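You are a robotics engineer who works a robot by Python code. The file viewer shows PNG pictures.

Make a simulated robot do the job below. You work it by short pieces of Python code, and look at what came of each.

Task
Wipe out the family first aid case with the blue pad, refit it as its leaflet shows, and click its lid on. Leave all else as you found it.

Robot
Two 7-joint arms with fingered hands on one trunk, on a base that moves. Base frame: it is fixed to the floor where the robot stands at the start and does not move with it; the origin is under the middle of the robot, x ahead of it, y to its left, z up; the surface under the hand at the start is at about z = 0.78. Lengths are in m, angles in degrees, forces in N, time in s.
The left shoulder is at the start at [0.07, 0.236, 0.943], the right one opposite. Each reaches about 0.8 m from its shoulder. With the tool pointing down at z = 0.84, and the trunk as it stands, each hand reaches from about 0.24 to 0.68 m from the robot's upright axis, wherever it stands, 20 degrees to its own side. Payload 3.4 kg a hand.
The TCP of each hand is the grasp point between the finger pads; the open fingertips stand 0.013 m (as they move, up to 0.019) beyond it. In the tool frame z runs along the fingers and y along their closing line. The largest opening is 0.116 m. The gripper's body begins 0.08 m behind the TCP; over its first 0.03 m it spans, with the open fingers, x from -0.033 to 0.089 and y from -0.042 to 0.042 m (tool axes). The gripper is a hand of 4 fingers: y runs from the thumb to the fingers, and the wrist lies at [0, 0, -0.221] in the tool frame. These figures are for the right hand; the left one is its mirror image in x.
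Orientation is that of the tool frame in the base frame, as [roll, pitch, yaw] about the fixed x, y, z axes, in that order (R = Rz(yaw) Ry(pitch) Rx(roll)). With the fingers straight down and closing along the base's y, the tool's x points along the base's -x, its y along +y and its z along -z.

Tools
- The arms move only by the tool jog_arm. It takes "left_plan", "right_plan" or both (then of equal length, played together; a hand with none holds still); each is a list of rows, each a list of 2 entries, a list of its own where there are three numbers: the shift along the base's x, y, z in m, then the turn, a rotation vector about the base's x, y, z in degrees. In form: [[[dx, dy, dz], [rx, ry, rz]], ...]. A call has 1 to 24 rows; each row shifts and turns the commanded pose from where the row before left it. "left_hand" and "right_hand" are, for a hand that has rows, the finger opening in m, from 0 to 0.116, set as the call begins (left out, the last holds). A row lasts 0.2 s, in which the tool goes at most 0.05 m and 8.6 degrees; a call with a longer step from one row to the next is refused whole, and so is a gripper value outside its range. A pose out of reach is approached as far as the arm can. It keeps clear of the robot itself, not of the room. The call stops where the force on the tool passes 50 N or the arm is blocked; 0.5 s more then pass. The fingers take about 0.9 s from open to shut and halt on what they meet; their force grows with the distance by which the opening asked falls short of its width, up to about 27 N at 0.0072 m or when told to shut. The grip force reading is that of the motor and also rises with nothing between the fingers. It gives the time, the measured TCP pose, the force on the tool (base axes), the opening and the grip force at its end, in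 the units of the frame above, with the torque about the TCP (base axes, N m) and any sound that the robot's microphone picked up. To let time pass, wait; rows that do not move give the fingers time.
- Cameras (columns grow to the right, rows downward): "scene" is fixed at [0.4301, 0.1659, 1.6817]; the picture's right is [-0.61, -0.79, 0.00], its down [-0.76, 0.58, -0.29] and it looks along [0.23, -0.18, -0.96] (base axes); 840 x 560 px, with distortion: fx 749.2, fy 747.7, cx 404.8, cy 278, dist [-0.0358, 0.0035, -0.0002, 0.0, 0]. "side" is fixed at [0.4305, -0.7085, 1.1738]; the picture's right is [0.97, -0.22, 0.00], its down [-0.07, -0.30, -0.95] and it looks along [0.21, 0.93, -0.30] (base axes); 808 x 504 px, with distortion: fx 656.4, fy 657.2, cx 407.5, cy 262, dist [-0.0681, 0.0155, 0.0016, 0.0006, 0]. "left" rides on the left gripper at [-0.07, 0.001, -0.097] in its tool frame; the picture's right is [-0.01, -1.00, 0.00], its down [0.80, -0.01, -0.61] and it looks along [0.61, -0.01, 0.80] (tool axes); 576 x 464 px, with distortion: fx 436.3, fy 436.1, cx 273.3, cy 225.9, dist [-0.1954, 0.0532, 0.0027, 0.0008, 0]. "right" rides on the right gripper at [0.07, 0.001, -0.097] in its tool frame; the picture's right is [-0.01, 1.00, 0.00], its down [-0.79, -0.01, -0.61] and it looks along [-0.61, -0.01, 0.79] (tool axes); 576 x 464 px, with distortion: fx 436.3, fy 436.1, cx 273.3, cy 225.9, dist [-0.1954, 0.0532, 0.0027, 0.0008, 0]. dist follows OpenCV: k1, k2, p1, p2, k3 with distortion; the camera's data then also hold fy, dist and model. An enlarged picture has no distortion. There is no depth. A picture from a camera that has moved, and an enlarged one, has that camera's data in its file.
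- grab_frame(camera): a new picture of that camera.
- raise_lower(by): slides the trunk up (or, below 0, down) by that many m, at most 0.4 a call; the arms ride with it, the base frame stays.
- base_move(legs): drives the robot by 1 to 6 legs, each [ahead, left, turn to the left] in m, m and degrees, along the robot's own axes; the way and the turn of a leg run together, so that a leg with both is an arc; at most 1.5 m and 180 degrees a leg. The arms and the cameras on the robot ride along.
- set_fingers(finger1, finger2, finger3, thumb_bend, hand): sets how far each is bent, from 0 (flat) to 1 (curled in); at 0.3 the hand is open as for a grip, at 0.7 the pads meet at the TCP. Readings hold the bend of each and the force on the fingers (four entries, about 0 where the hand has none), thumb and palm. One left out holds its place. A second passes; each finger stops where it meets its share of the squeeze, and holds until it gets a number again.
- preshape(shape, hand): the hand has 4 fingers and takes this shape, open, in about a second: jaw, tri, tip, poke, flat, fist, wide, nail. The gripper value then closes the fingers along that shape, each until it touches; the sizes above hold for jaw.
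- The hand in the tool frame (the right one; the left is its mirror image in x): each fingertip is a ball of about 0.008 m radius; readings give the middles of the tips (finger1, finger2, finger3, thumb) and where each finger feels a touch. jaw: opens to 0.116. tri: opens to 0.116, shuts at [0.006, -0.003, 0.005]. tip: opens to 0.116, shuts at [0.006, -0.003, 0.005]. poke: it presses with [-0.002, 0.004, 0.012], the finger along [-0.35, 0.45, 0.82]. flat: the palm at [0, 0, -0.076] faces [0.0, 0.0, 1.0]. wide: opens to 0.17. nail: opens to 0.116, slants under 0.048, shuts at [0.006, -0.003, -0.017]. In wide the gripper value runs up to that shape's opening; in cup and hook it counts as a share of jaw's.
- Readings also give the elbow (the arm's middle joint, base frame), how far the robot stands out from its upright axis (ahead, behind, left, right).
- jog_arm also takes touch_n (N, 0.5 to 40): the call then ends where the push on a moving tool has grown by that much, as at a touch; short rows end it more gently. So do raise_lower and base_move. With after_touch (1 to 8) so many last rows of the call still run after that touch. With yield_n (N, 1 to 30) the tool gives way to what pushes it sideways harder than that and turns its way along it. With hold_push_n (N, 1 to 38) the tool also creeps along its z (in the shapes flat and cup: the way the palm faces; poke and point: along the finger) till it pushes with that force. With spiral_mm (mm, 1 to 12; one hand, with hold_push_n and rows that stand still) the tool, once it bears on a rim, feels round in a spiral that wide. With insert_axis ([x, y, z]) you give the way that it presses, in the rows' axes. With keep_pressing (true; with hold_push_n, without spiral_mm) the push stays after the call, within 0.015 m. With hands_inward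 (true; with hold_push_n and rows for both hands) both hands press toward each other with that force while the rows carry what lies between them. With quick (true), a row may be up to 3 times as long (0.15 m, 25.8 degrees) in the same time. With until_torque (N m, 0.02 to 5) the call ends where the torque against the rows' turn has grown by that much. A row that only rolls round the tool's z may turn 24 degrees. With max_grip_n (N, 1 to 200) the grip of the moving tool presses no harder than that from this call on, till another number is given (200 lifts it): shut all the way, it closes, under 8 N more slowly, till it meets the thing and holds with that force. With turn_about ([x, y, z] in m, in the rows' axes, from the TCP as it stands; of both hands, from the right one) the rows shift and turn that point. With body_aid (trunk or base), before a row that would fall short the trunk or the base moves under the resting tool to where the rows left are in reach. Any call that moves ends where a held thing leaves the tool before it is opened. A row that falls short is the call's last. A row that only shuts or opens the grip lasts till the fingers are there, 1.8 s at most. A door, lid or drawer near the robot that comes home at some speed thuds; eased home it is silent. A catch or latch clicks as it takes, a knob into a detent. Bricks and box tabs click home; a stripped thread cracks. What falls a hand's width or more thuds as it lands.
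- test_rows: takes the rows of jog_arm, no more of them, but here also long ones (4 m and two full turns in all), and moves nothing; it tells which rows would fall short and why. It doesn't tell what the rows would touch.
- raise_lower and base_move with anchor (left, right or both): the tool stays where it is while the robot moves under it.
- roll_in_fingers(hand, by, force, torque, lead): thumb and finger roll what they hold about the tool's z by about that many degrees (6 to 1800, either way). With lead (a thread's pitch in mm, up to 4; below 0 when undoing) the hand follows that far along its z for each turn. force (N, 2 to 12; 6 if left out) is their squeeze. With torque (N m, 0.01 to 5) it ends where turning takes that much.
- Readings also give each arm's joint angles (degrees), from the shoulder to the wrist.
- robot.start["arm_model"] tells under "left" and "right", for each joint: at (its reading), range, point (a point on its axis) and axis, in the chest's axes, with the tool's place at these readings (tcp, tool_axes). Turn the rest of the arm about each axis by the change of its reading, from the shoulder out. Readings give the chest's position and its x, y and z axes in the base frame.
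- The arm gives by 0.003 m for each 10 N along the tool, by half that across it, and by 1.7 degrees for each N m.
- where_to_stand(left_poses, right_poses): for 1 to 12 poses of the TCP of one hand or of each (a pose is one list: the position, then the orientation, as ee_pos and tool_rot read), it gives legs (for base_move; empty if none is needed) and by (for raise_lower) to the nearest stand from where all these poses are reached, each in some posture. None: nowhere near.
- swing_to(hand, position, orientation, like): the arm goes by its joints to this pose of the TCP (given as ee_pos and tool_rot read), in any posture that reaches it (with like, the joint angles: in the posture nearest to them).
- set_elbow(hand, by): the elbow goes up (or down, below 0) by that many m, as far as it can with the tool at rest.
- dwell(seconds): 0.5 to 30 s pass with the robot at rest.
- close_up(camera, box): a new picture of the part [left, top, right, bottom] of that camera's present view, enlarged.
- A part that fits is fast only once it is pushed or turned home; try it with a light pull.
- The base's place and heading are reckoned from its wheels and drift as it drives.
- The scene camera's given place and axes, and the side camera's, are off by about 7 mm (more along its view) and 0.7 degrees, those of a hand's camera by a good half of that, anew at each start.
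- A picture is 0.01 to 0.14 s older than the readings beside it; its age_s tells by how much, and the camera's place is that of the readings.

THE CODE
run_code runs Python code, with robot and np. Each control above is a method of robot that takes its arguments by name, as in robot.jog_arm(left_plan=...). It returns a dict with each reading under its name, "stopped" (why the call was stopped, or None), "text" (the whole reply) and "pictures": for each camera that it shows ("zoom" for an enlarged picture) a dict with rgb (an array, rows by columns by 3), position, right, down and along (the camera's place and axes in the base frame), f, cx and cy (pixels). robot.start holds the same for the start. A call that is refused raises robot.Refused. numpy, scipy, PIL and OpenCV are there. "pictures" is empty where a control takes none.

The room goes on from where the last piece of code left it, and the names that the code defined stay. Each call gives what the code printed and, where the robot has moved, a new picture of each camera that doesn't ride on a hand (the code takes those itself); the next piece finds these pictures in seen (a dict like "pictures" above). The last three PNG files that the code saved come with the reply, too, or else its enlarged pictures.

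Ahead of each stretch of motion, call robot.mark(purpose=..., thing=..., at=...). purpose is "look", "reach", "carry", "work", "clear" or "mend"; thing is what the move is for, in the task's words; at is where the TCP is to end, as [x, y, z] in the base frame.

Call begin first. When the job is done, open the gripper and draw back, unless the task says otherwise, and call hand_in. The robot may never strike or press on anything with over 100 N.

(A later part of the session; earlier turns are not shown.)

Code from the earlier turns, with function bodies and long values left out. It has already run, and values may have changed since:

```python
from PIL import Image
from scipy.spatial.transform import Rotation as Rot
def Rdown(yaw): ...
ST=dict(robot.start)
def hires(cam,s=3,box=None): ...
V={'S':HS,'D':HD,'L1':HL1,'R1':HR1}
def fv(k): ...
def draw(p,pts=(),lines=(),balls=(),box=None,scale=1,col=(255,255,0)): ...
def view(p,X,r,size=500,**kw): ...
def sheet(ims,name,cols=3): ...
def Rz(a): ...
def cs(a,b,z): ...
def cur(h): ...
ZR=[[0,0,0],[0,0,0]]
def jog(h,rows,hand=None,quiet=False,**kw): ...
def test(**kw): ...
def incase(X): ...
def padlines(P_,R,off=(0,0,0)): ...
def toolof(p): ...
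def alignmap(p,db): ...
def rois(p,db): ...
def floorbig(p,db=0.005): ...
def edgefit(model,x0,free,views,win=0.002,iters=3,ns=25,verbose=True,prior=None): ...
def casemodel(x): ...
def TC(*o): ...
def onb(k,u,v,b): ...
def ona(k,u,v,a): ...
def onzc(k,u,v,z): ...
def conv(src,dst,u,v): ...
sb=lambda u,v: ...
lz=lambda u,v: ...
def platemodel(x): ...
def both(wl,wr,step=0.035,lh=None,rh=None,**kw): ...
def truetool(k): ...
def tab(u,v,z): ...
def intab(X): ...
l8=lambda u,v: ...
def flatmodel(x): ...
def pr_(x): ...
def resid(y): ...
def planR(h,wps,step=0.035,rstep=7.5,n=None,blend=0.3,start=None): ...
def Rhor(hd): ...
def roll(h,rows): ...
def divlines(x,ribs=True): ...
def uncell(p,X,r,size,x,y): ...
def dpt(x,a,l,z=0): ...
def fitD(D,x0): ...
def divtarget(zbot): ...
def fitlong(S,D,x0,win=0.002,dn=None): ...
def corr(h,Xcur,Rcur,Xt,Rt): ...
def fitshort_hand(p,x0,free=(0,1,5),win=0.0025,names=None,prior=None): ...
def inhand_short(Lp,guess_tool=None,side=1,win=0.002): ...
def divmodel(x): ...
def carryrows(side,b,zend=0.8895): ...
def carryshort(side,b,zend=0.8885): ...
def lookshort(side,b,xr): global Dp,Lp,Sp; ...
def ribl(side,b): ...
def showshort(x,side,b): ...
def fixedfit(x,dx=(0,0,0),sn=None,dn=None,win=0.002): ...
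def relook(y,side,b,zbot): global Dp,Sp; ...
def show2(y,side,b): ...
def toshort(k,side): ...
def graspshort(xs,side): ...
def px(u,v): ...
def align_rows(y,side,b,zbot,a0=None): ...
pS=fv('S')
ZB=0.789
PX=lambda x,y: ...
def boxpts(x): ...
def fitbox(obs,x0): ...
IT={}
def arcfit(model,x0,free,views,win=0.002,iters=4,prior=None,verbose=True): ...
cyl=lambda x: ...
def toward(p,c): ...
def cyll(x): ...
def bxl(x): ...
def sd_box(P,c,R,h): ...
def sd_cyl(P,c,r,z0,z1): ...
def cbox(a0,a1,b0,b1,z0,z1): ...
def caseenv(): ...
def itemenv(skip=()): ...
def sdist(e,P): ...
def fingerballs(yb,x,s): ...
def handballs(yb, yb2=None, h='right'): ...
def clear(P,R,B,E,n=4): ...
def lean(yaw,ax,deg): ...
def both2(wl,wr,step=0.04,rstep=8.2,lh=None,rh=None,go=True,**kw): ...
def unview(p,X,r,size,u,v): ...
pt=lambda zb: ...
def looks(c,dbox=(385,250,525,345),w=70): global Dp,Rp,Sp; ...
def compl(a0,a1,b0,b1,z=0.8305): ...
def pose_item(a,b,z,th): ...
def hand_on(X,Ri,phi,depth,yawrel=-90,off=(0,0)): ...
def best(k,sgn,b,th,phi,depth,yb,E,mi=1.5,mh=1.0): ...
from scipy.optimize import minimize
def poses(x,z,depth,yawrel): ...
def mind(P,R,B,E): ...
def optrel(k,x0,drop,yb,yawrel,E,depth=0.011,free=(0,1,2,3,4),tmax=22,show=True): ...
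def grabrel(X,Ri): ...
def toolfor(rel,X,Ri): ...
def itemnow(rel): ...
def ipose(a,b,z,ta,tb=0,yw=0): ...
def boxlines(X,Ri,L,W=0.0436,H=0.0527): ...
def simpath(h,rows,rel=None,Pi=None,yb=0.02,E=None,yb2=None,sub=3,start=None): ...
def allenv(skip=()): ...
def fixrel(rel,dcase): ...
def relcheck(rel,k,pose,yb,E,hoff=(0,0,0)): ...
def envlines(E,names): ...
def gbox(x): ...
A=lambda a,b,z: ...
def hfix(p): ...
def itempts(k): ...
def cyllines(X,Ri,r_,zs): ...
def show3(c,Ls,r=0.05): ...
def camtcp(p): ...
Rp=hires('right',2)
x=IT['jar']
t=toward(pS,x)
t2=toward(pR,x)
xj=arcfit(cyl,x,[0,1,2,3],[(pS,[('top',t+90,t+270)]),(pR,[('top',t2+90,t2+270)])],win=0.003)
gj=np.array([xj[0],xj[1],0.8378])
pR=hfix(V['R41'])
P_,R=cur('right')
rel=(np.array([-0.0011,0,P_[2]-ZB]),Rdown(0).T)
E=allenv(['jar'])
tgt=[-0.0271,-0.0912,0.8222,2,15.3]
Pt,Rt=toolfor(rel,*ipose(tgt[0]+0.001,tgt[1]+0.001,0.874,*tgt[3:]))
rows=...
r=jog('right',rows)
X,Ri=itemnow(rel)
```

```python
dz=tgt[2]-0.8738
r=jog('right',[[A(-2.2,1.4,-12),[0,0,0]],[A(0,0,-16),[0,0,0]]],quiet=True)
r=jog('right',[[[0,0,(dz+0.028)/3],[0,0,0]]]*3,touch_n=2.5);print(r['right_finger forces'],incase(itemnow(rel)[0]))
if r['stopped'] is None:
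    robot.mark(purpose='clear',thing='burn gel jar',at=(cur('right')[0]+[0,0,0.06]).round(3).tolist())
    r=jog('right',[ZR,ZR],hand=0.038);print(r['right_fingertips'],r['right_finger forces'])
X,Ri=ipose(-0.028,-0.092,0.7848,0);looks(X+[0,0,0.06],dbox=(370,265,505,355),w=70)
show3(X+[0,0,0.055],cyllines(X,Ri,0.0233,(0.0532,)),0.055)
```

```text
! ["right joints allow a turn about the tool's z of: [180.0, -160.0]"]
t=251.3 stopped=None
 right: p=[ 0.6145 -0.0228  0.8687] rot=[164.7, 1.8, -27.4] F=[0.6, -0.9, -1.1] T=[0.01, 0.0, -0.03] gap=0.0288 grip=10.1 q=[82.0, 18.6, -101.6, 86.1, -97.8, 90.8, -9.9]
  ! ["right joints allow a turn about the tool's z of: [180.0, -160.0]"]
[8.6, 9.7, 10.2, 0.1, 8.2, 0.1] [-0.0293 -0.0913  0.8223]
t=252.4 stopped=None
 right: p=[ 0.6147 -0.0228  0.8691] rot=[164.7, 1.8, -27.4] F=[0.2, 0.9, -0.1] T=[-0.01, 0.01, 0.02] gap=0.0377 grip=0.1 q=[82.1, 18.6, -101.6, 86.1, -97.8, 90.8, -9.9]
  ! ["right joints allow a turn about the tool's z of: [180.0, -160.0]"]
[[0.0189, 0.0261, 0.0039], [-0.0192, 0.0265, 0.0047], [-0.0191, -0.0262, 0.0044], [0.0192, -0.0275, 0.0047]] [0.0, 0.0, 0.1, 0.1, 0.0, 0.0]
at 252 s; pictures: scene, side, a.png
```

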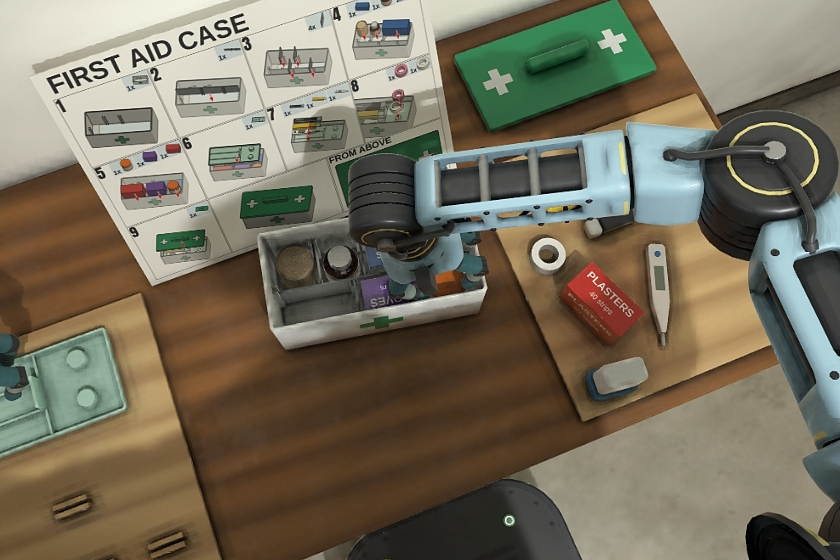

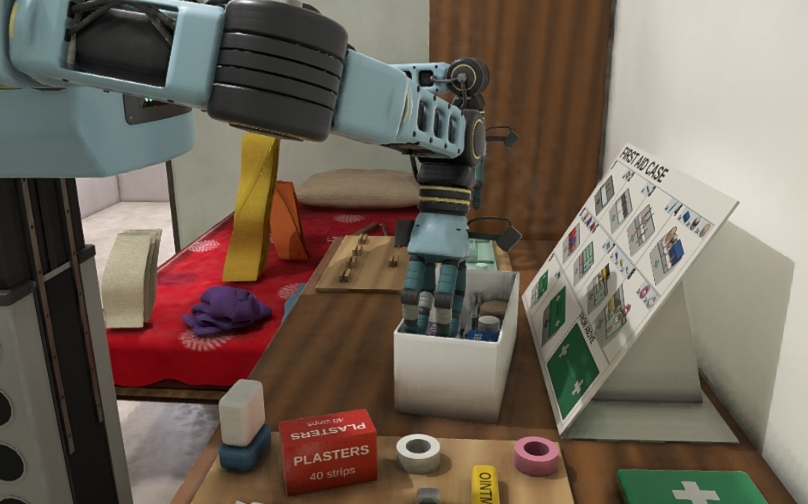

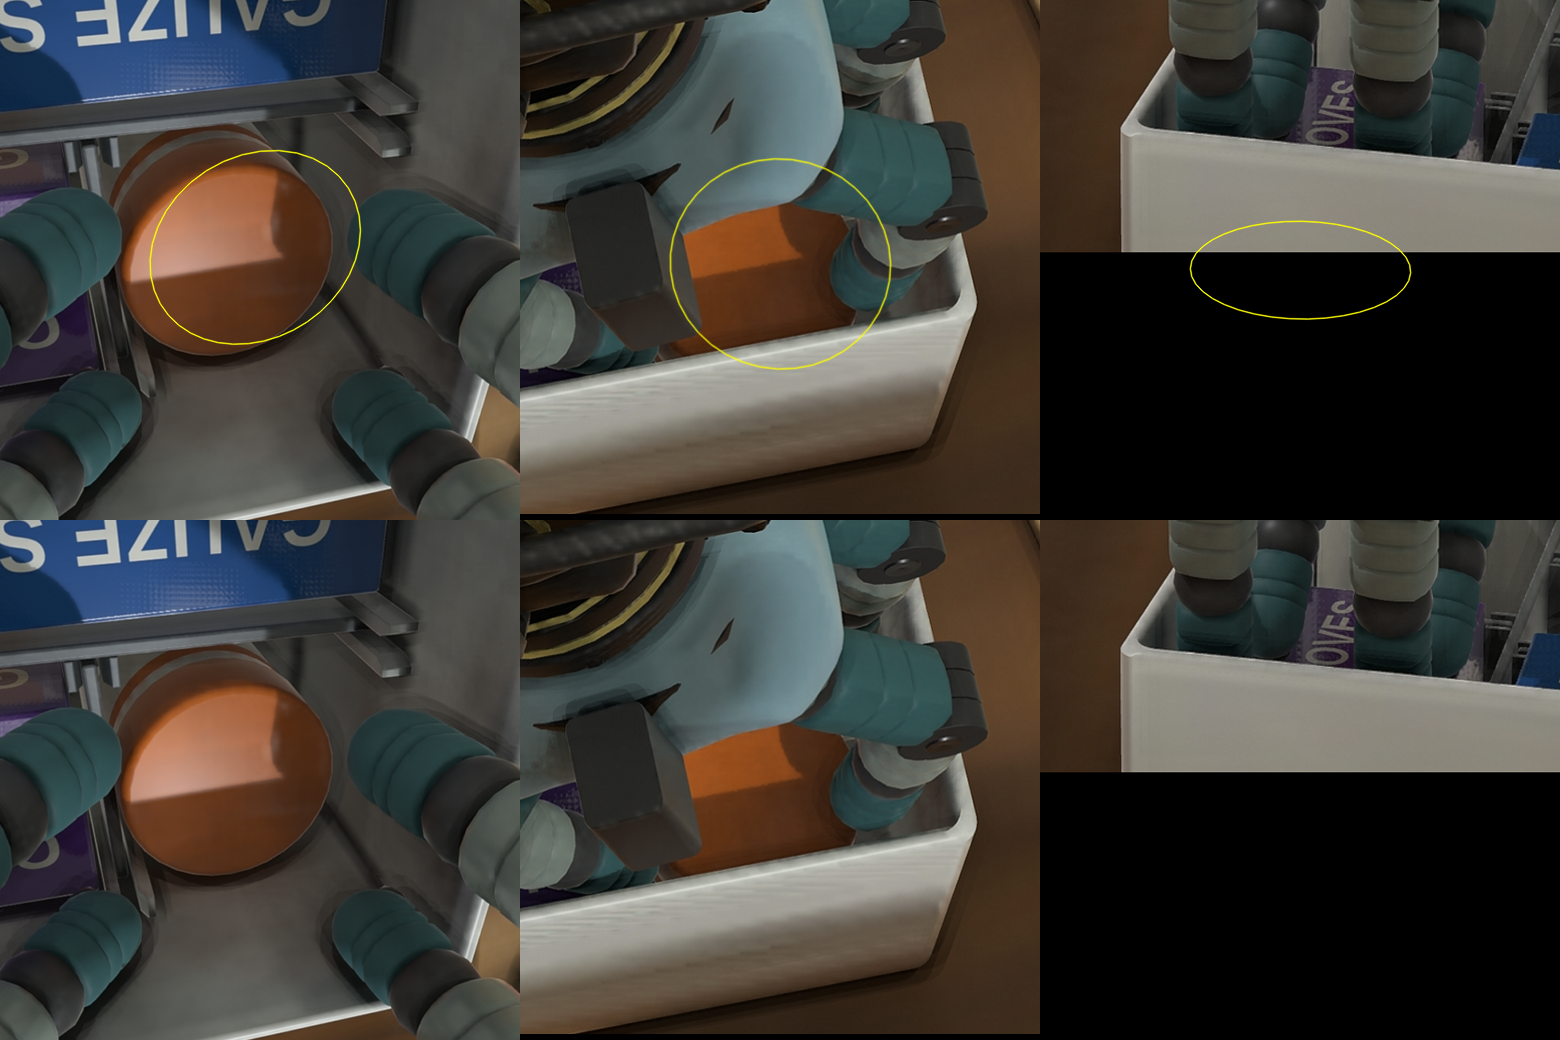

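```python
IT['jar']=np.r_[cs(-0.03,-0.087,0)[:2],0.0233,0.0532,0.0225,0,0.7848]
P_,R=cur('right');x=IT['plasters'];gp=np.array([x[0]-0.0002,x[1]+0.0013,0.835])
print(clear(gp,Rdown(x[2]),handballs(0.035),allenv(['plasters'])))
relp=(np.array([0,0,0.046]),Rdown(-90).T);Pt,Rt=toolfor(relp,*ipose(-0.0263,0.0711,0.8268,16))
print(robot.where_to_stand(right_poses=[list(Pt)+list(Rot.from_matrix(Rt).as_euler('xyz',degrees=True))])['text'][:300])
robot.mark(purpose='reach',thing='plasters box',at=gp.round(3).tolist())
rows=planR('right',[(P_+np.array(A(1,2,55)),None),(gp+[0.02,0.02,0.085],x[2]),(gp+[0,0,0.045],x[2])],step=0.04,rstep=8);test(right_plan=rows);simpath('right',rows,yb=0.0265,E=allenv())
r=jog('right',rows[:1],quiet=True)
r=jog('right',rows[1:],hand=0.054)
V['R42']=hires('right',2);pR=hfix(V['R42']);P_,R=cur('right');print(P_-camtcp(V['R42']))
x=x.copy();x[:2]=gp[:2];x[5]=0.0527
V['S42']=hires('scene',6,[245,185,500,360])
sheet([view(pR,[*x[:2],0.83],0.07,700,lines=bxl(x),balls=[(P_+R@np.array(t_),0.008) for t_ in r['right_fingertips']])],'a.png',1)
Image.fromarray(draw(fv('S42'),lines=envlines(caseenv(),['ribL','ribR','f1r']))).save('b.png')
```

```text
{'pad': 23.4, 'wallF': 84.9, 'wallR': 84.9, 'floor': 105.8}
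legs: [[0.15, 0.0, 0.0]]
by: 0.0
every row is in reach
right fingertips at the last pose, as now bent (base frame): [[0.499, -0.184, 0.875], [0.461, -0.188, 0.874], [0.458, -0.135, 0.874], [0.495, -0.132, 0.874]]
0:wallF 2; 1:wallF 5; 2:wallF 24; 3:wallR 25; 4:wallR 25; 5:wallR 38; 6:wallF 62; 7:plasters 37; 8:plasters 26
  ! ["right joints allow a turn about the tool's z of: [180.0, -160.0]"]
t=256.0 stopped=None
 right: p=[ 0.4771 -0.1604  0.8799] rot=[-179.9, 0.2, 3.9] F=[0.3, -0.2, -0.7] T=[0.0, 0.03, 0.0] gap=0.0536 grip=0.1 q=[81.1, 72.9, -102.0, 127.9, -104.9, 75.7, -53.2]
  ! ["right joints allow a turn about the tool's z of: [220.0, -120.0]"]
[-0.0013  0.0008  0.0009]
at 256 s; pictures: scene, side, a.png, b.png
```

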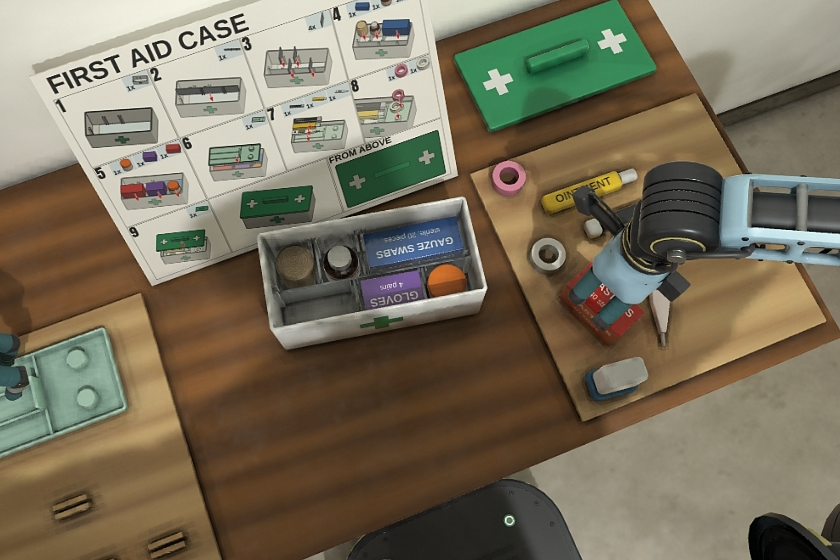

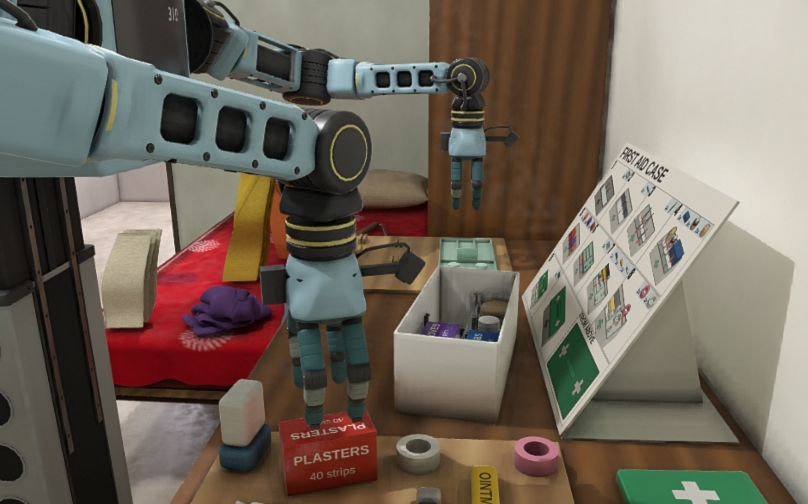

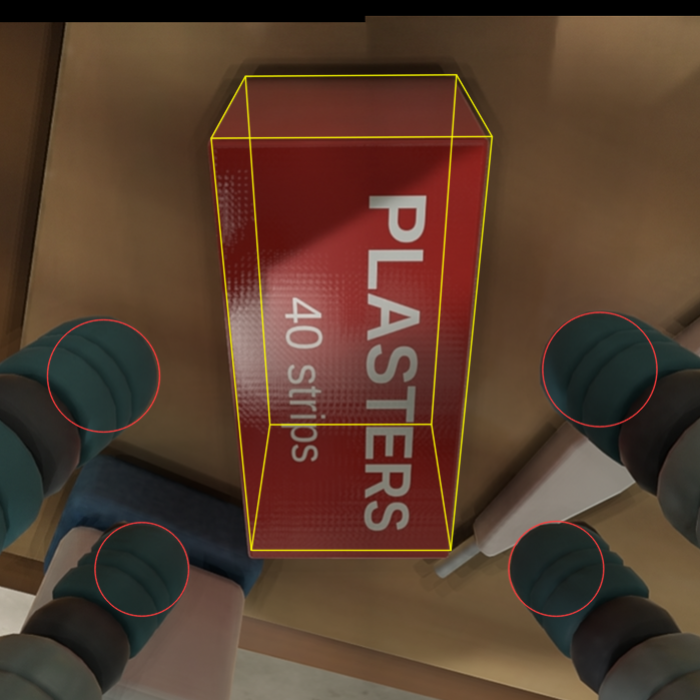

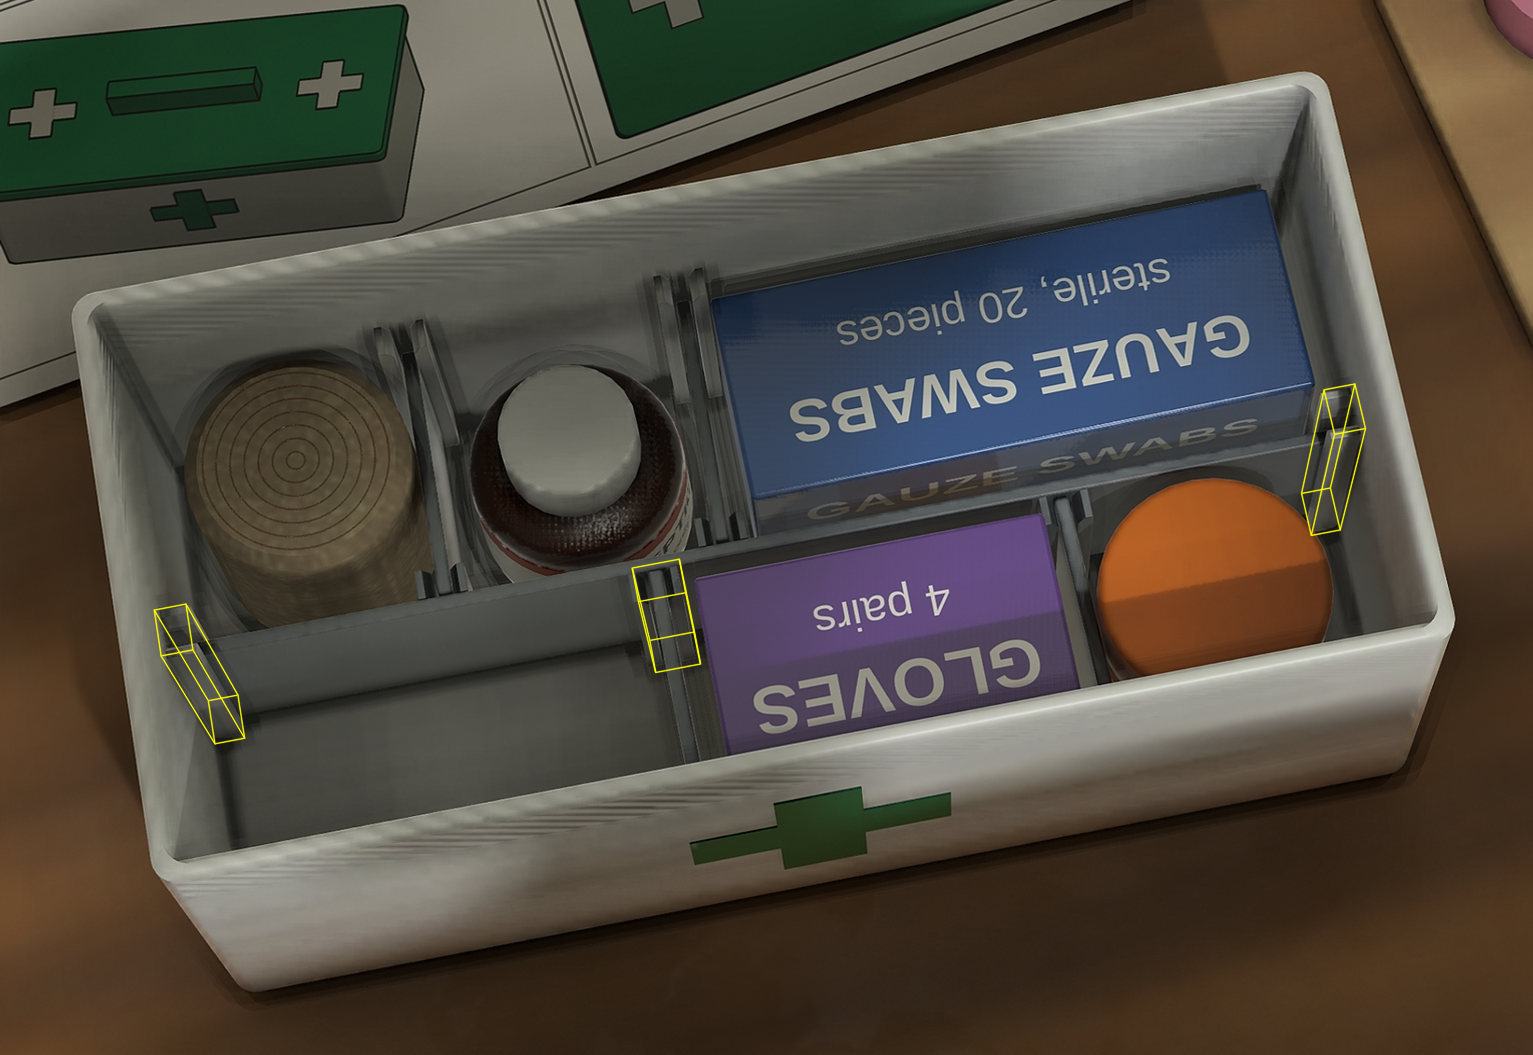

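```python
def longrow(h,Pt,Rt,start=None):
    P_,R=cur(h) if start is None else start
    return [(Pt-P_).tolist(),np.degrees(Rot.from_matrix(Rt@R.T).as_rotvec()).tolist()]
for ta,z in((16,0.8268),(13,0.831),(10,0.835),(5,0.84)):
    Pt,Rt=toolfor(relp,*ipose(-0.0263,0.0711,z,ta));W=Pt-0.221*Rt[:,2]
    sh=np.array(ST['chest position'])+np.array(ST['chest axes']).T@np.array([0.0672,-0.2359,0])
    print(ta,np.linalg.norm(W-sh).round(3),(W-sh).round(3),robot.test_rows(right_plan=[longrow('right',Pt+[0,0,0.08],Rt),[[0,0,-0.08],[0,0,0]]])['text'][:420])
```

```text
16 0.57 [ 0.54   0.133 -0.123] every row is in reach
right fingertips at the last pose, as now bent (base frame): [[0.656, 0.104, 0.876], [0.673, 0.138, 0.875], [0.733, 0.107, 0.856], [0.716, 0.074, 0.856]]
13 0.558 [ 0.528  0.139 -0.115] every row is in reach
right fingertips at the last pose, as now bent (base frame): [[0.654, 0.105, 0.879], [0.671, 0.139, 0.878], [0.731, 0.108, 0.863], [0.715, 0.075, 0.863]]
10 0.547 [ 0.516  0.146 -0.109] every row is in reach
right fingertips at the last pose, as now bent (base frame): [[0.651, 0.107, 0.882], [0.669, 0.14, 0.881], [0.73, 0.109, 0.869], [0.713, 0.076, 0.869]]
5 0.529 [ 0.495  0.156 -0.101] every row is in reach
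right fingertips at the last pose, as now bent (base frame): [[0.648, 0.108, 0.884], [0.665, 0.142, 0.883], [0.727, 0.11, 0.877], [0.71, 0.077, 0.877]]
at 256 s; pictures: scene, side
```

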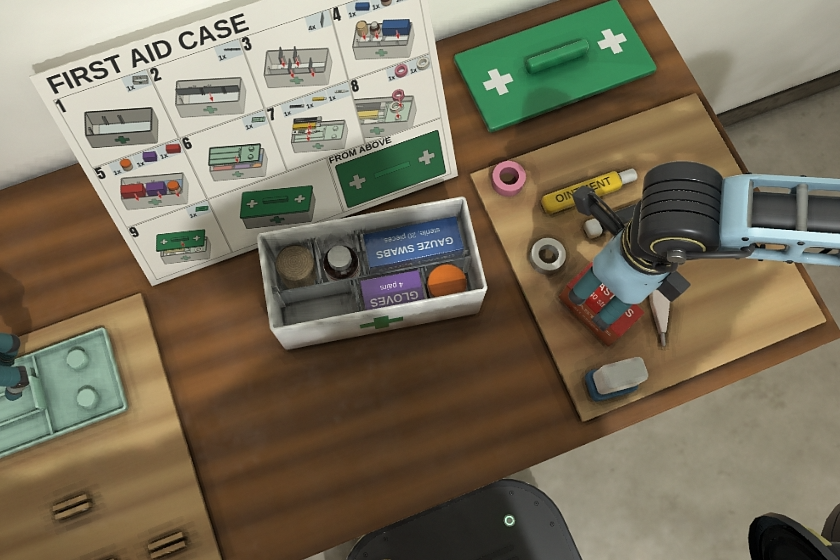

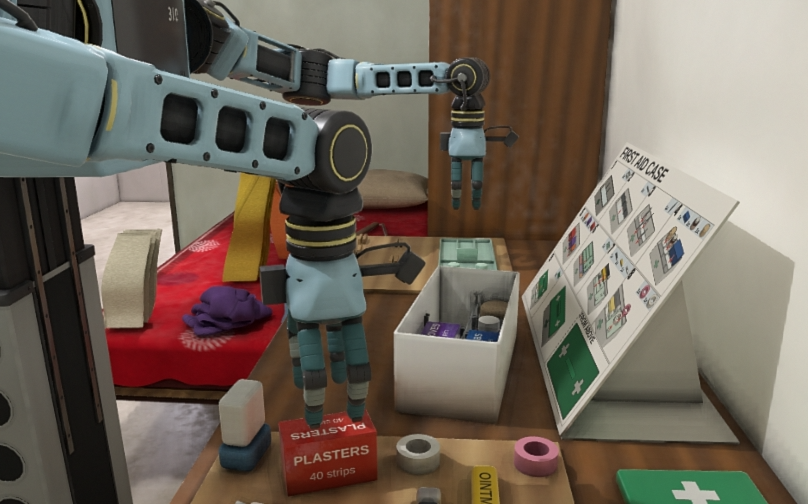

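```python
g2=gp+[-0.0012,0,0.0008]
r=jog('right',planR('right',[(g2+[0,0,0.015],x[2]),(g2,x[2])],step=0.02))
r=jog('right',[ZR,ZR],hand=0.025,max_grip_n=10);print(r['right_fingertips'],r['right_finger forces'])
V['R43']=hires('right',2);pR=hfix(V['R43']);P_,R=cur('right')
def bmodel(x):
    X=np.array(x[:3]);Ri=Rot.from_euler('xyz',x[3:6],degrees=True).as_matrix();L,W,H=x[6:9];f=lambda i,j,k:X+Ri@np.array([i*W/2,j*L/2,k*H]);M={}
    for k,z in(('t',1),('b',0)):
        M[k+'F']=(f(-1,-1,z),f(-1,1,z));M[k+'B']=(f(1,-1,z),f(1,1,z));M[k+'L']=(f(-1,1,z),f(1,1,z));M[k+'R']=(f(-1,-1,z),f(1,-1,z))
    for n,i,j in(('FR',-1,-1),('FL',-1,1),('BR',1,-1),('BL',1,1)):M[n]=(f(i,j,1),f(i,j,0))
    return M
xp=edgefit(bmodel,[g2[0],g2[1],ZB,0,0,x[2]+90,0.085,0.0436,0.0527],[0,1,2,5,6],[(pR,[('tF',0.05,0.2),('tB',0.05,0.2),('tF',0.8,0.95),('tB',0.8,0.95),'tL','tR','bR'])],win=0.002,iters=4,ns=8,prior=[.003,.003,.001,1,1,2,.002,1,1]);print(xp)
rel=grabrel(xp[:3],Rz(xp[5]));print(rel)
sheet([view(pR,[*x[:2],0.83],0.07,700,lines=[np.array(v) for v in bmodel(xp).values()],balls=[(P_+R@np.array(t_),0.008) for t_ in r['right_fingertips']])],'a.png',1)
```

```text
t=257.2 stopped=None
 right: p=[ 0.4763 -0.1615  0.836 ] rot=[179.8, 0.0, 3.3] F=[-0.5, -0.2, -1.0] T=[0.01, 0.0, 0.01] gap=0.0536 grip=0.2 q=[79.0, 70.2, -107.9, 124.3, -110.2, 69.4, -51.4]
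  ! ["right joints allow a turn about the tool's z of: [220.0, -120.0]"]
t=258.2 stopped=None
 right: p=[ 0.4763 -0.1616  0.8357] rot=[179.8, 0.0, 3.3] F=[0.8, -0.8, -0.1] T=[-0.02, 0.02, 0.0] gap=0.0403 grip=10.5 q=[79.0, 70.2, -107.9, 124.3, -110.2, 69.3, -51.3]
  ! ["right joints allow a turn about the tool's z of: [220.0, -120.0]"]
[[0.0191, 0.0269, 0.0039], [-0.0194, 0.0272, 0.0046], [-0.0188, -0.0271, 0.0043], [0.0177, -0.0272, 0.0037]] [8.2, 7.6, 7.7, 0.1, 8.0, 0.0]
{'ri:tF': (16, -0.03, 0.1), 'ri:tB': (16, -0.01, 0.22), 'ri:tL': (8, 0.01, 0.15), 'ri:tR': (8, 0.24, 0.07), 'ri:bR': (8, -0.2, 0.06)}
[ 0.4764 -0.1618  0.7896  0.      0.     92.9945  0.0868  0.0436  0.0527]
(array([0.0001, 0.    , 0.0461]), array([[ 0.0053, -1.    ,  0.    ],
       [-1.    , -0.0053,  0.0035],
       [-0.0035, -0.    , -1.    ]]))
at 258 s; pictures: scene, side, a.png
```

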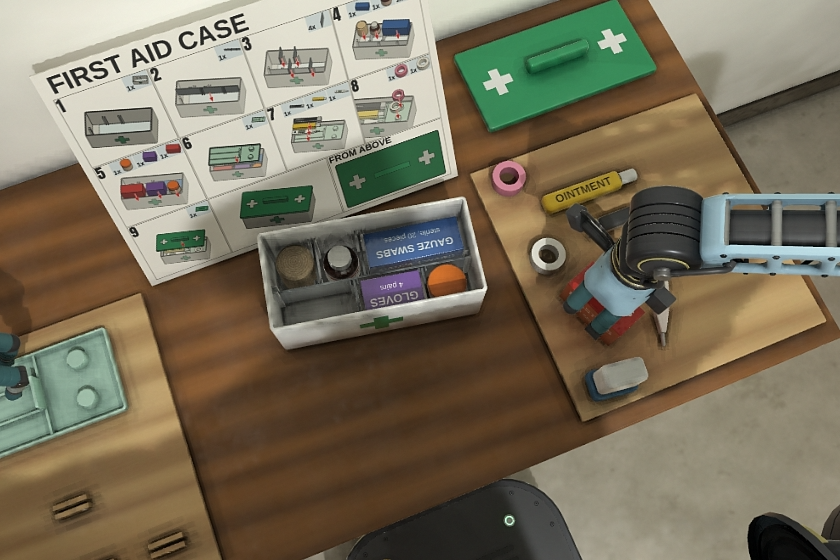

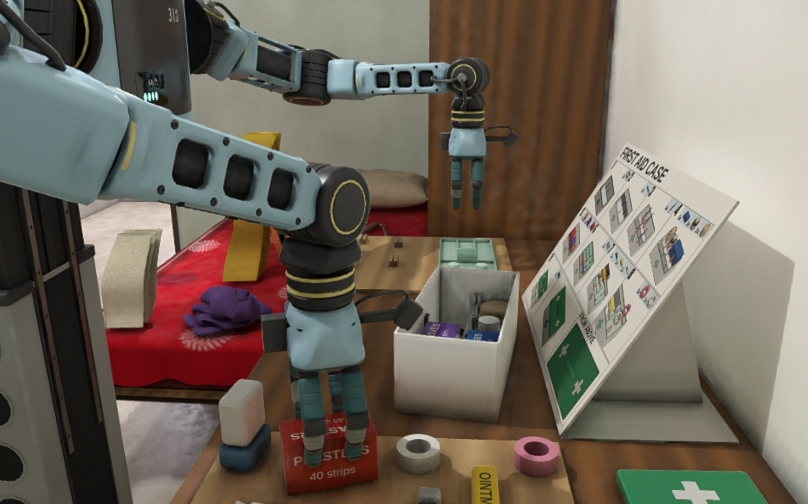

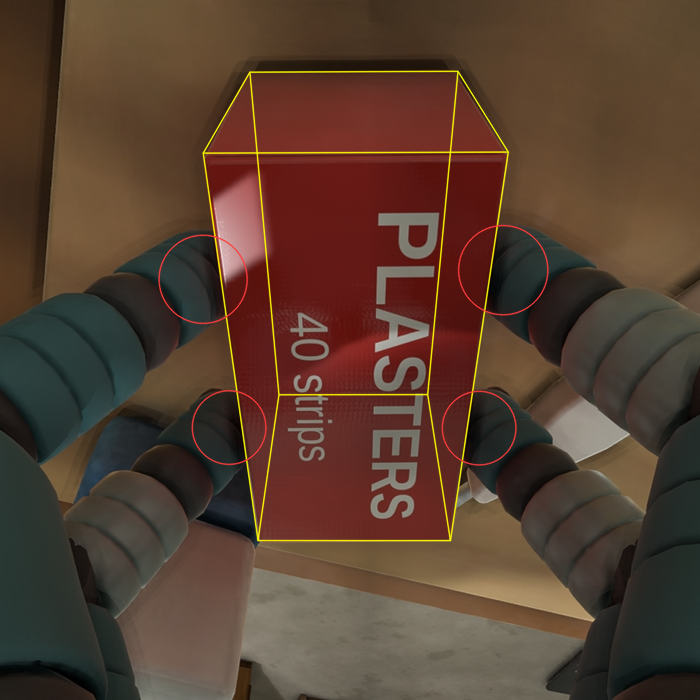

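```python
IT['plasters'][3]=0.0866
E=allenv(['plasters']);E['ribL']=cbox(-.0045,.0051,.114,.121,.78,.8445)
def optbox(k,rel,x0,drop,yb,E,tmax=16):
    Pi=itempts(k);Pi=np.c_[Pi,np.zeros(len(Pi))];B=handballs(yb);z=0.7848+drop
    X0=cs(x0[0],x0[1],0.85);E={n:e for n,e in E.items() if sdist(e,X0[None])[0]<0.1}
    sc=np.array([.002,.002,3,3,2])
    def f(u):
        x=np.array(x0)+u*sc;X,Ri=ipose(x[0],x[1],z,*x[2:]);P,R=toolfor(rel,X,Ri)
        return -min(mind(X,Ri,Pi,E),mind(P,R,B,E)+0.5)+0.02*np.abs(x[2:]).sum()+max(0,x[2]-tmax)+max(0,abs(x[3])-5)
    best=None
    for u0 in(np.zeros(5),np.array([0,0,0,0,1.5])):
        s=minimize(f,u0,method='Nelder-Mead',options=dict(maxfev=300,xatol=0.02,fatol=0.02,initial_simplex=u0+np.r_[np.zeros((1,5)),np.eye(5)]))
        if best is None or s.fun<best.fun:best=s
    x=np.array(x0)+best.x*sc;print(drop,(x*[1000,1000,1,1,1]).round(1),end=' ');relcheck(rel,k,ipose(x[0],x[1],z,*x[2:]),yb,E);return x
for drop in(0.045,0.048,0.051,0.054):
    optbox('plasters',rel,[-0.029,0.074,12,0,0],drop,0.031,E)
```

```text
0.045 [-27.7  72.6  15.8  -2.4   4.5] {'long': 0.4, 'ribL': 0.4, 'f1r': 3.0, 'wallL': 3.2} {'wallF': -0.1, 'wallB': 8.5, 'roll': 16.2}
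0.048 [-27.6  71.6  16.   -3.1   4.2] {'long': 1.0, 'ribL': 1.0, 'f1r': 2.3, 'f1': 3.9} {'wallF': 0.5, 'wallB': 9.6, 'cap': 18.8}
0.051 [-28.   73.6  16.   -3.8   4.5] {'long': 1.9, 'ribL': 1.9, 'wallL': 2.1, 'f1w': 3.8} {'wallF': 1.4, 'wallB': 11.5, 'wallL': 19.2}
0.054 [-28.5  72.5  16.   -2.7   4.5] {'long': 3.2, 'f1w': 3.2, 'wallF': 3.3, 'wallL': 3.3} {'wallF': 2.7, 'wallB': 13.8, 'wallL': 19.4}
at 258 s; pictures: none, as the robot has not moved
```

```python
tgt=[-0.0278,0.0730,0.8352,15,-3,4]
relcheck(rel,'plasters',ipose(*tgt),0.031,E)
P_,R=cur('right');Pt,Rt=toolfor(rel,*ipose(tgt[0]+0.002,tgt[1]-0.002,0.892,*tgt[3:]))
robot.mark(purpose='carry',thing='plasters box',at=(Pt-[0,0,0.057]).round(3).tolist())
rows=[[[0,0,0.006],[0,0,0]]]+planR('right',[(P_+[0,0,0.1],None),(np.array([0.57,-0.06,0.962]),310),(Pt+np.array(A(-2,-8,22)),Rt),(Pt,Rt)],step=0.036,rstep=8,start=(P_+[0,0,0.006],R))
test(right_plan=rows);simpath('right',rows,rel,itempts('plasters'),0.027,E);print(len(rows))
r=jog('right',rows);print(r['right_fingertips'],r['right_finger forces'])
X,Ri=itemnow(rel);print(incase(X));looks(X+[0,0,0.01],dbox=(385,225,520,320),w=70);print(incase(cur('right')[0]),incase(camtcp(Rp)))
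show3(X+[0,0,0.015],boxlines(X,Ri,0.0866)+compl(-.0557,-.0012,.0242,.1207),0.065)
```

```text
{'ribL': 1.6, 'long': 1.9, 'wallL': 2.9, 'f1w': 3.6} {'wallF': 0.3, 'wallB': 12.8, 'wallL': 19.4}
every row is in reach
right fingertips at the last pose, as now bent (base frame): [[0.661, 0.097, 0.937], [0.676, 0.132, 0.94], [0.724, 0.112, 0.926], [0.71, 0.078, 0.924]]
0:pad 25|pad 22; 1:pad 27|pad 22; 2:pad 33|pad 22; 3:pad 51|pad 23; 4:pad 73|pad 36; 5:wallF 82|pad 46; 6:wallF 72|pad 57; 7:wallR 66|wallF 46; 8:wallF 64|wallF 34; 9:wallR 64|wallF 32; 10:wallF 66|wallR 33; 11:wallF 68|wallR 33; 12:wallR 68|wallR 33; 13:wallF 70|wallR 35; 14:wallF 70|wallF 36; 15:wallF 70|wallF 36; 16:wallF 70|wallF 37; 17:wallF 71|wallF 37; 18:wallL 61|wallL 25; 19:wallL 47|wallL 10
20
Traceback (most recent call last):
  File "code151", line 7, in <module>
    r=jog('right',rows);print(r['right_fingertips'],r['right_finger forces'])
  File "code20", line 30, in jog
    r=upd(robot.jog_arm(**a,**kw))
          ~~~~~~~~~~~~~^^^^^^^^^^
Refused: row 5 steps farther than a row can; nothing moved
at 258 s; pictures: scene, side
```

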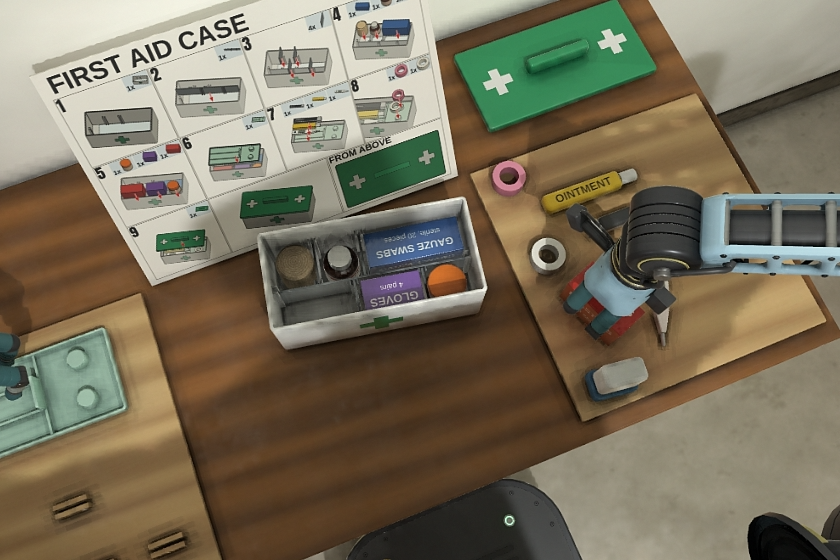

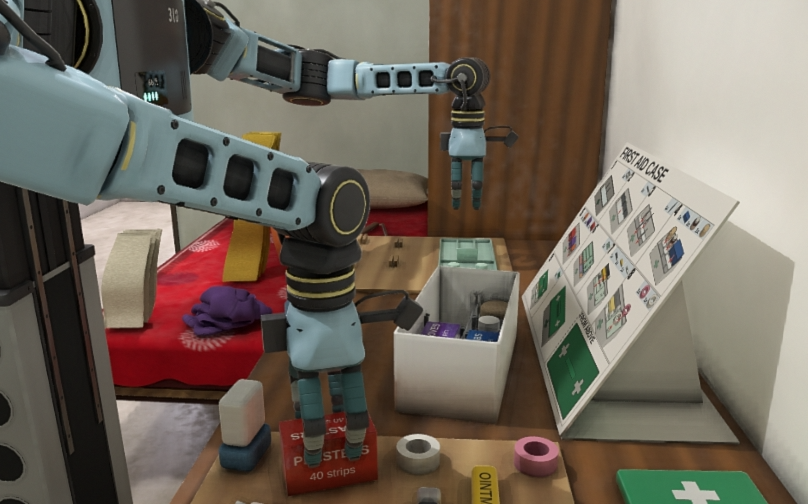

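```python
_planR=planR
def planR(h,wps,step=0.035,rstep=7.5,n=None,blend=0.3,start=None):
    rows=_planR(h,wps,step,rstep,n,blend,start)
    while n is None and (max(np.linalg.norm(r_[1]) for r_ in rows)>8.5 or max(np.linalg.norm(r_[0]) for r_ in rows)>0.049):
        rows=_planR(h,wps,step,rstep,len(rows)+1,blend,start)
    return rows
rows=[[[0,0,0.006],[0,0,0]]]+planR('right',[(P_+[0,0,0.1],350),(np.array([0.57,-0.06,0.962]),305),(Pt+np.array(A(-2,-8,22)),Rt),(Pt,Rt)],step=0.036,rstep=8,start=(P_+[0,0,0.006],R))
test(right_plan=rows);simpath('right',rows,rel,itempts('plasters'),0.027,E);print(len(rows))
r=jog('right',rows);print(r['right_fingertips'],r['right_finger forces'])
X,Ri=itemnow(rel);print(incase(X));looks(X+[0,0,0.01],dbox=(385,225,520,320),w=70);print(incase(cur('right')[0]),incase(camtcp(Rp)))
show3(X+[0,0,0.015],boxlines(X,Ri,0.0866)+compl(-.0557,-.0012,.0242,.1207),0.065)
```

```text
every row is in reach
right fingertips at the last pose, as now bent (base frame): [[0.661, 0.097, 0.937], [0.676, 0.131, 0.94], [0.724, 0.112, 0.926], [0.71, 0.078, 0.924]]
0:pad 25|pad 22; 1:pad 27|pad 22; 2:pad 35|pad 22; 3:pad 52|pad 24; 4:pad 74|pad 37; 5:wallF 83|pad 49; 6:wallR 72|pad 57; 7:wallF 65|wallF 40; 8:wallF 63|wallF 32; 9:wallF 65|wallF 32; 10:wallF 68|wallR 34; 11:wallR 68|wallR 33; 12:wallF 69|wallR 34; 13:wallF 70|wallF 36; 14:wallF 70|wallF 36; 15:wallF 70|wallF 37; 16:wallF 71|wallF 37; 17:wallL 60|wallL 24; 18:wallL 47|wallL 10
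19
t=263.3 stopped=None
 right: p=[0.6926 0.1047 0.9355] rot=[165.1, 4.0, -113.0] F=[-0.2, 0.4, -0.9] T=[-0.02, -0.02, -0.01] gap=0.0398 grip=10.3 q=[84.4, -2.2, -91.7, 51.6, -78.7, 89.2, 59.6]
  ! ["right joints allow a turn about the tool's z of: [110.0, -230.0]"]
[[0.0191, 0.0269, 0.0039], [-0.0194, 0.0272, 0.0046], [-0.0188, -0.0271, 0.0043], [0.0177, -0.0272, 0.0037]] [7.5, 7.8, 8.0, 0.0, 7.3, 0.0]
[-0.0275  0.0726  0.8911]
[-0.0154  0.0705  0.9355] [-0.0149  0.0706  0.9335]
at 263 s; pictures: scene, side, a.png
```

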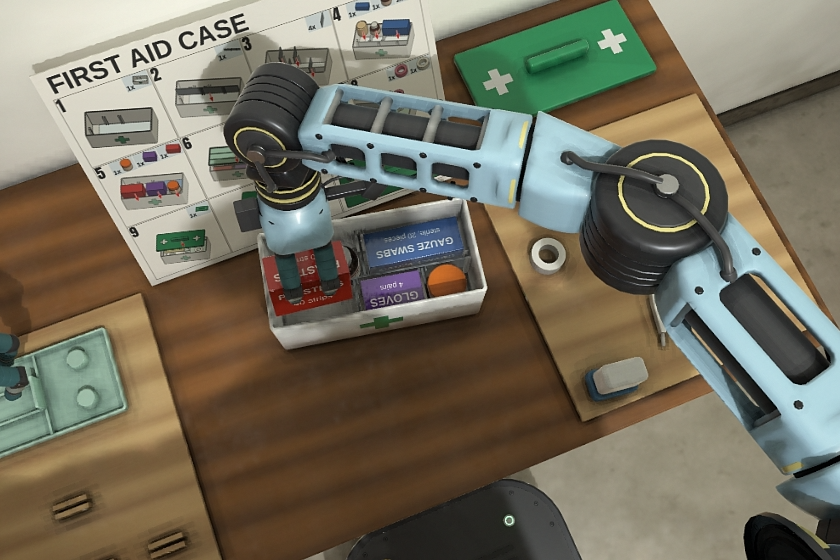

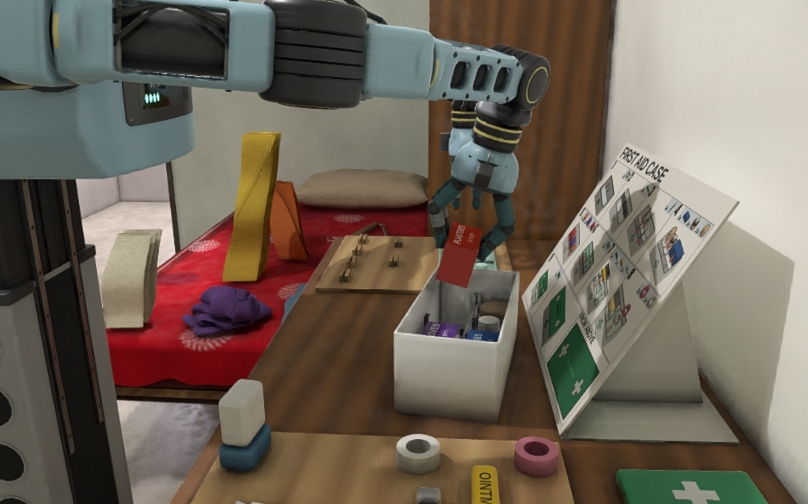

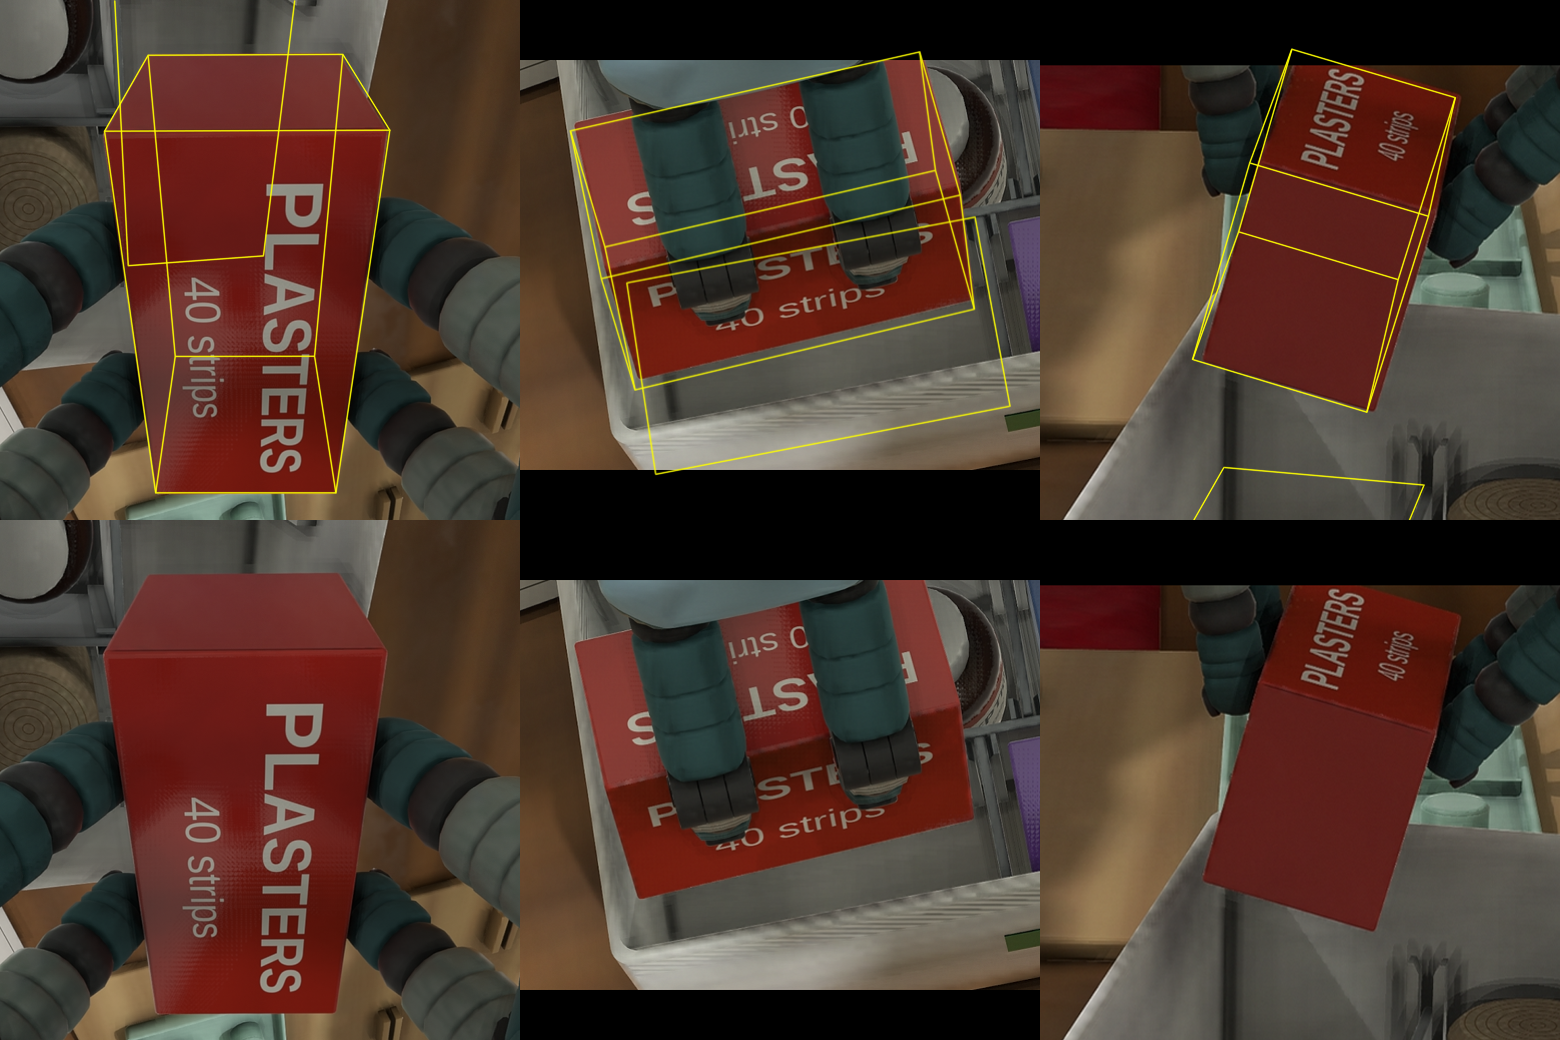

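```python
dz=tgt[2]-0.8912
r=jog('right',[[A(-2.5,0.6,-12),[0,0,0]],[A(0,0,-20),[0,0,0]]],quiet=True)
r=jog('right',[[[0,0,(dz+0.032)/3],[0,0,0]]]*3,touch_n=2.5);print(r['right_finger forces'],incase(itemnow(rel)[0]))
if r['stopped'] is None:
    robot.mark(purpose='clear',thing='plasters box',at=(cur('right')[0]+[0,0,0.06]).round(3).tolist())
    r=jog('right',[ZR,ZR],hand=0.048);print(r['right_fingertips'],r['right_finger forces'])
X,Ri=ipose(-0.029,0.073,0.7848,0);looks(X+[0,0,0.06],dbox=(385,255,520,345),w=70)
show3(X+[0,0,0.055],boxlines(X,Ri,0.086),0.065)
```

```text
! ["right joints allow a turn about the tool's z of: [110.0, -230.0]"]
t=265.7 stopped=None
 right: p=[0.6911 0.1056 0.8795] rot=[165.0, 4.0, -113.0] F=[-0.4, -0.4, -0.7] T=[0.01, 0.0, 0.01] gap=0.0398 grip=9.6 q=[78.9, -4.5, -94.3, 46.8, -81.0, 84.4, 56.4]
  ! ["right joints allow a turn about the tool's z of: [120.0, -220.0]"]
[7.5, 7.7, 8.0, 0.0, 7.2, 0.0] [-0.0293  0.0728  0.8351]
t=266.8 stopped=None
 right: p=[0.6911 0.1055 0.8796] rot=[165.1, 4.0, -113.0] F=[0.3, -0.4, -0.2] T=[0.02, -0.02, 0.03] gap=0.0471 grip=0.1 q=[78.9, -4.5, -94.3, 46.9, -81.0, 84.4, 56.4]
  ! ["right joints allow a turn about the tool's z of: [120.0, -220.0]"]
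[[0.0188, 0.0318, 0.0049], [-0.0191, 0.0313, 0.0043], [-0.0193, -0.0309, 0.0036], [0.0177, -0.0312, 0.0036]] [0.0, 0.0, 0.1, 0.0, 0.1, 0.0]
at 267 s; pictures: scene, side, a.png
```

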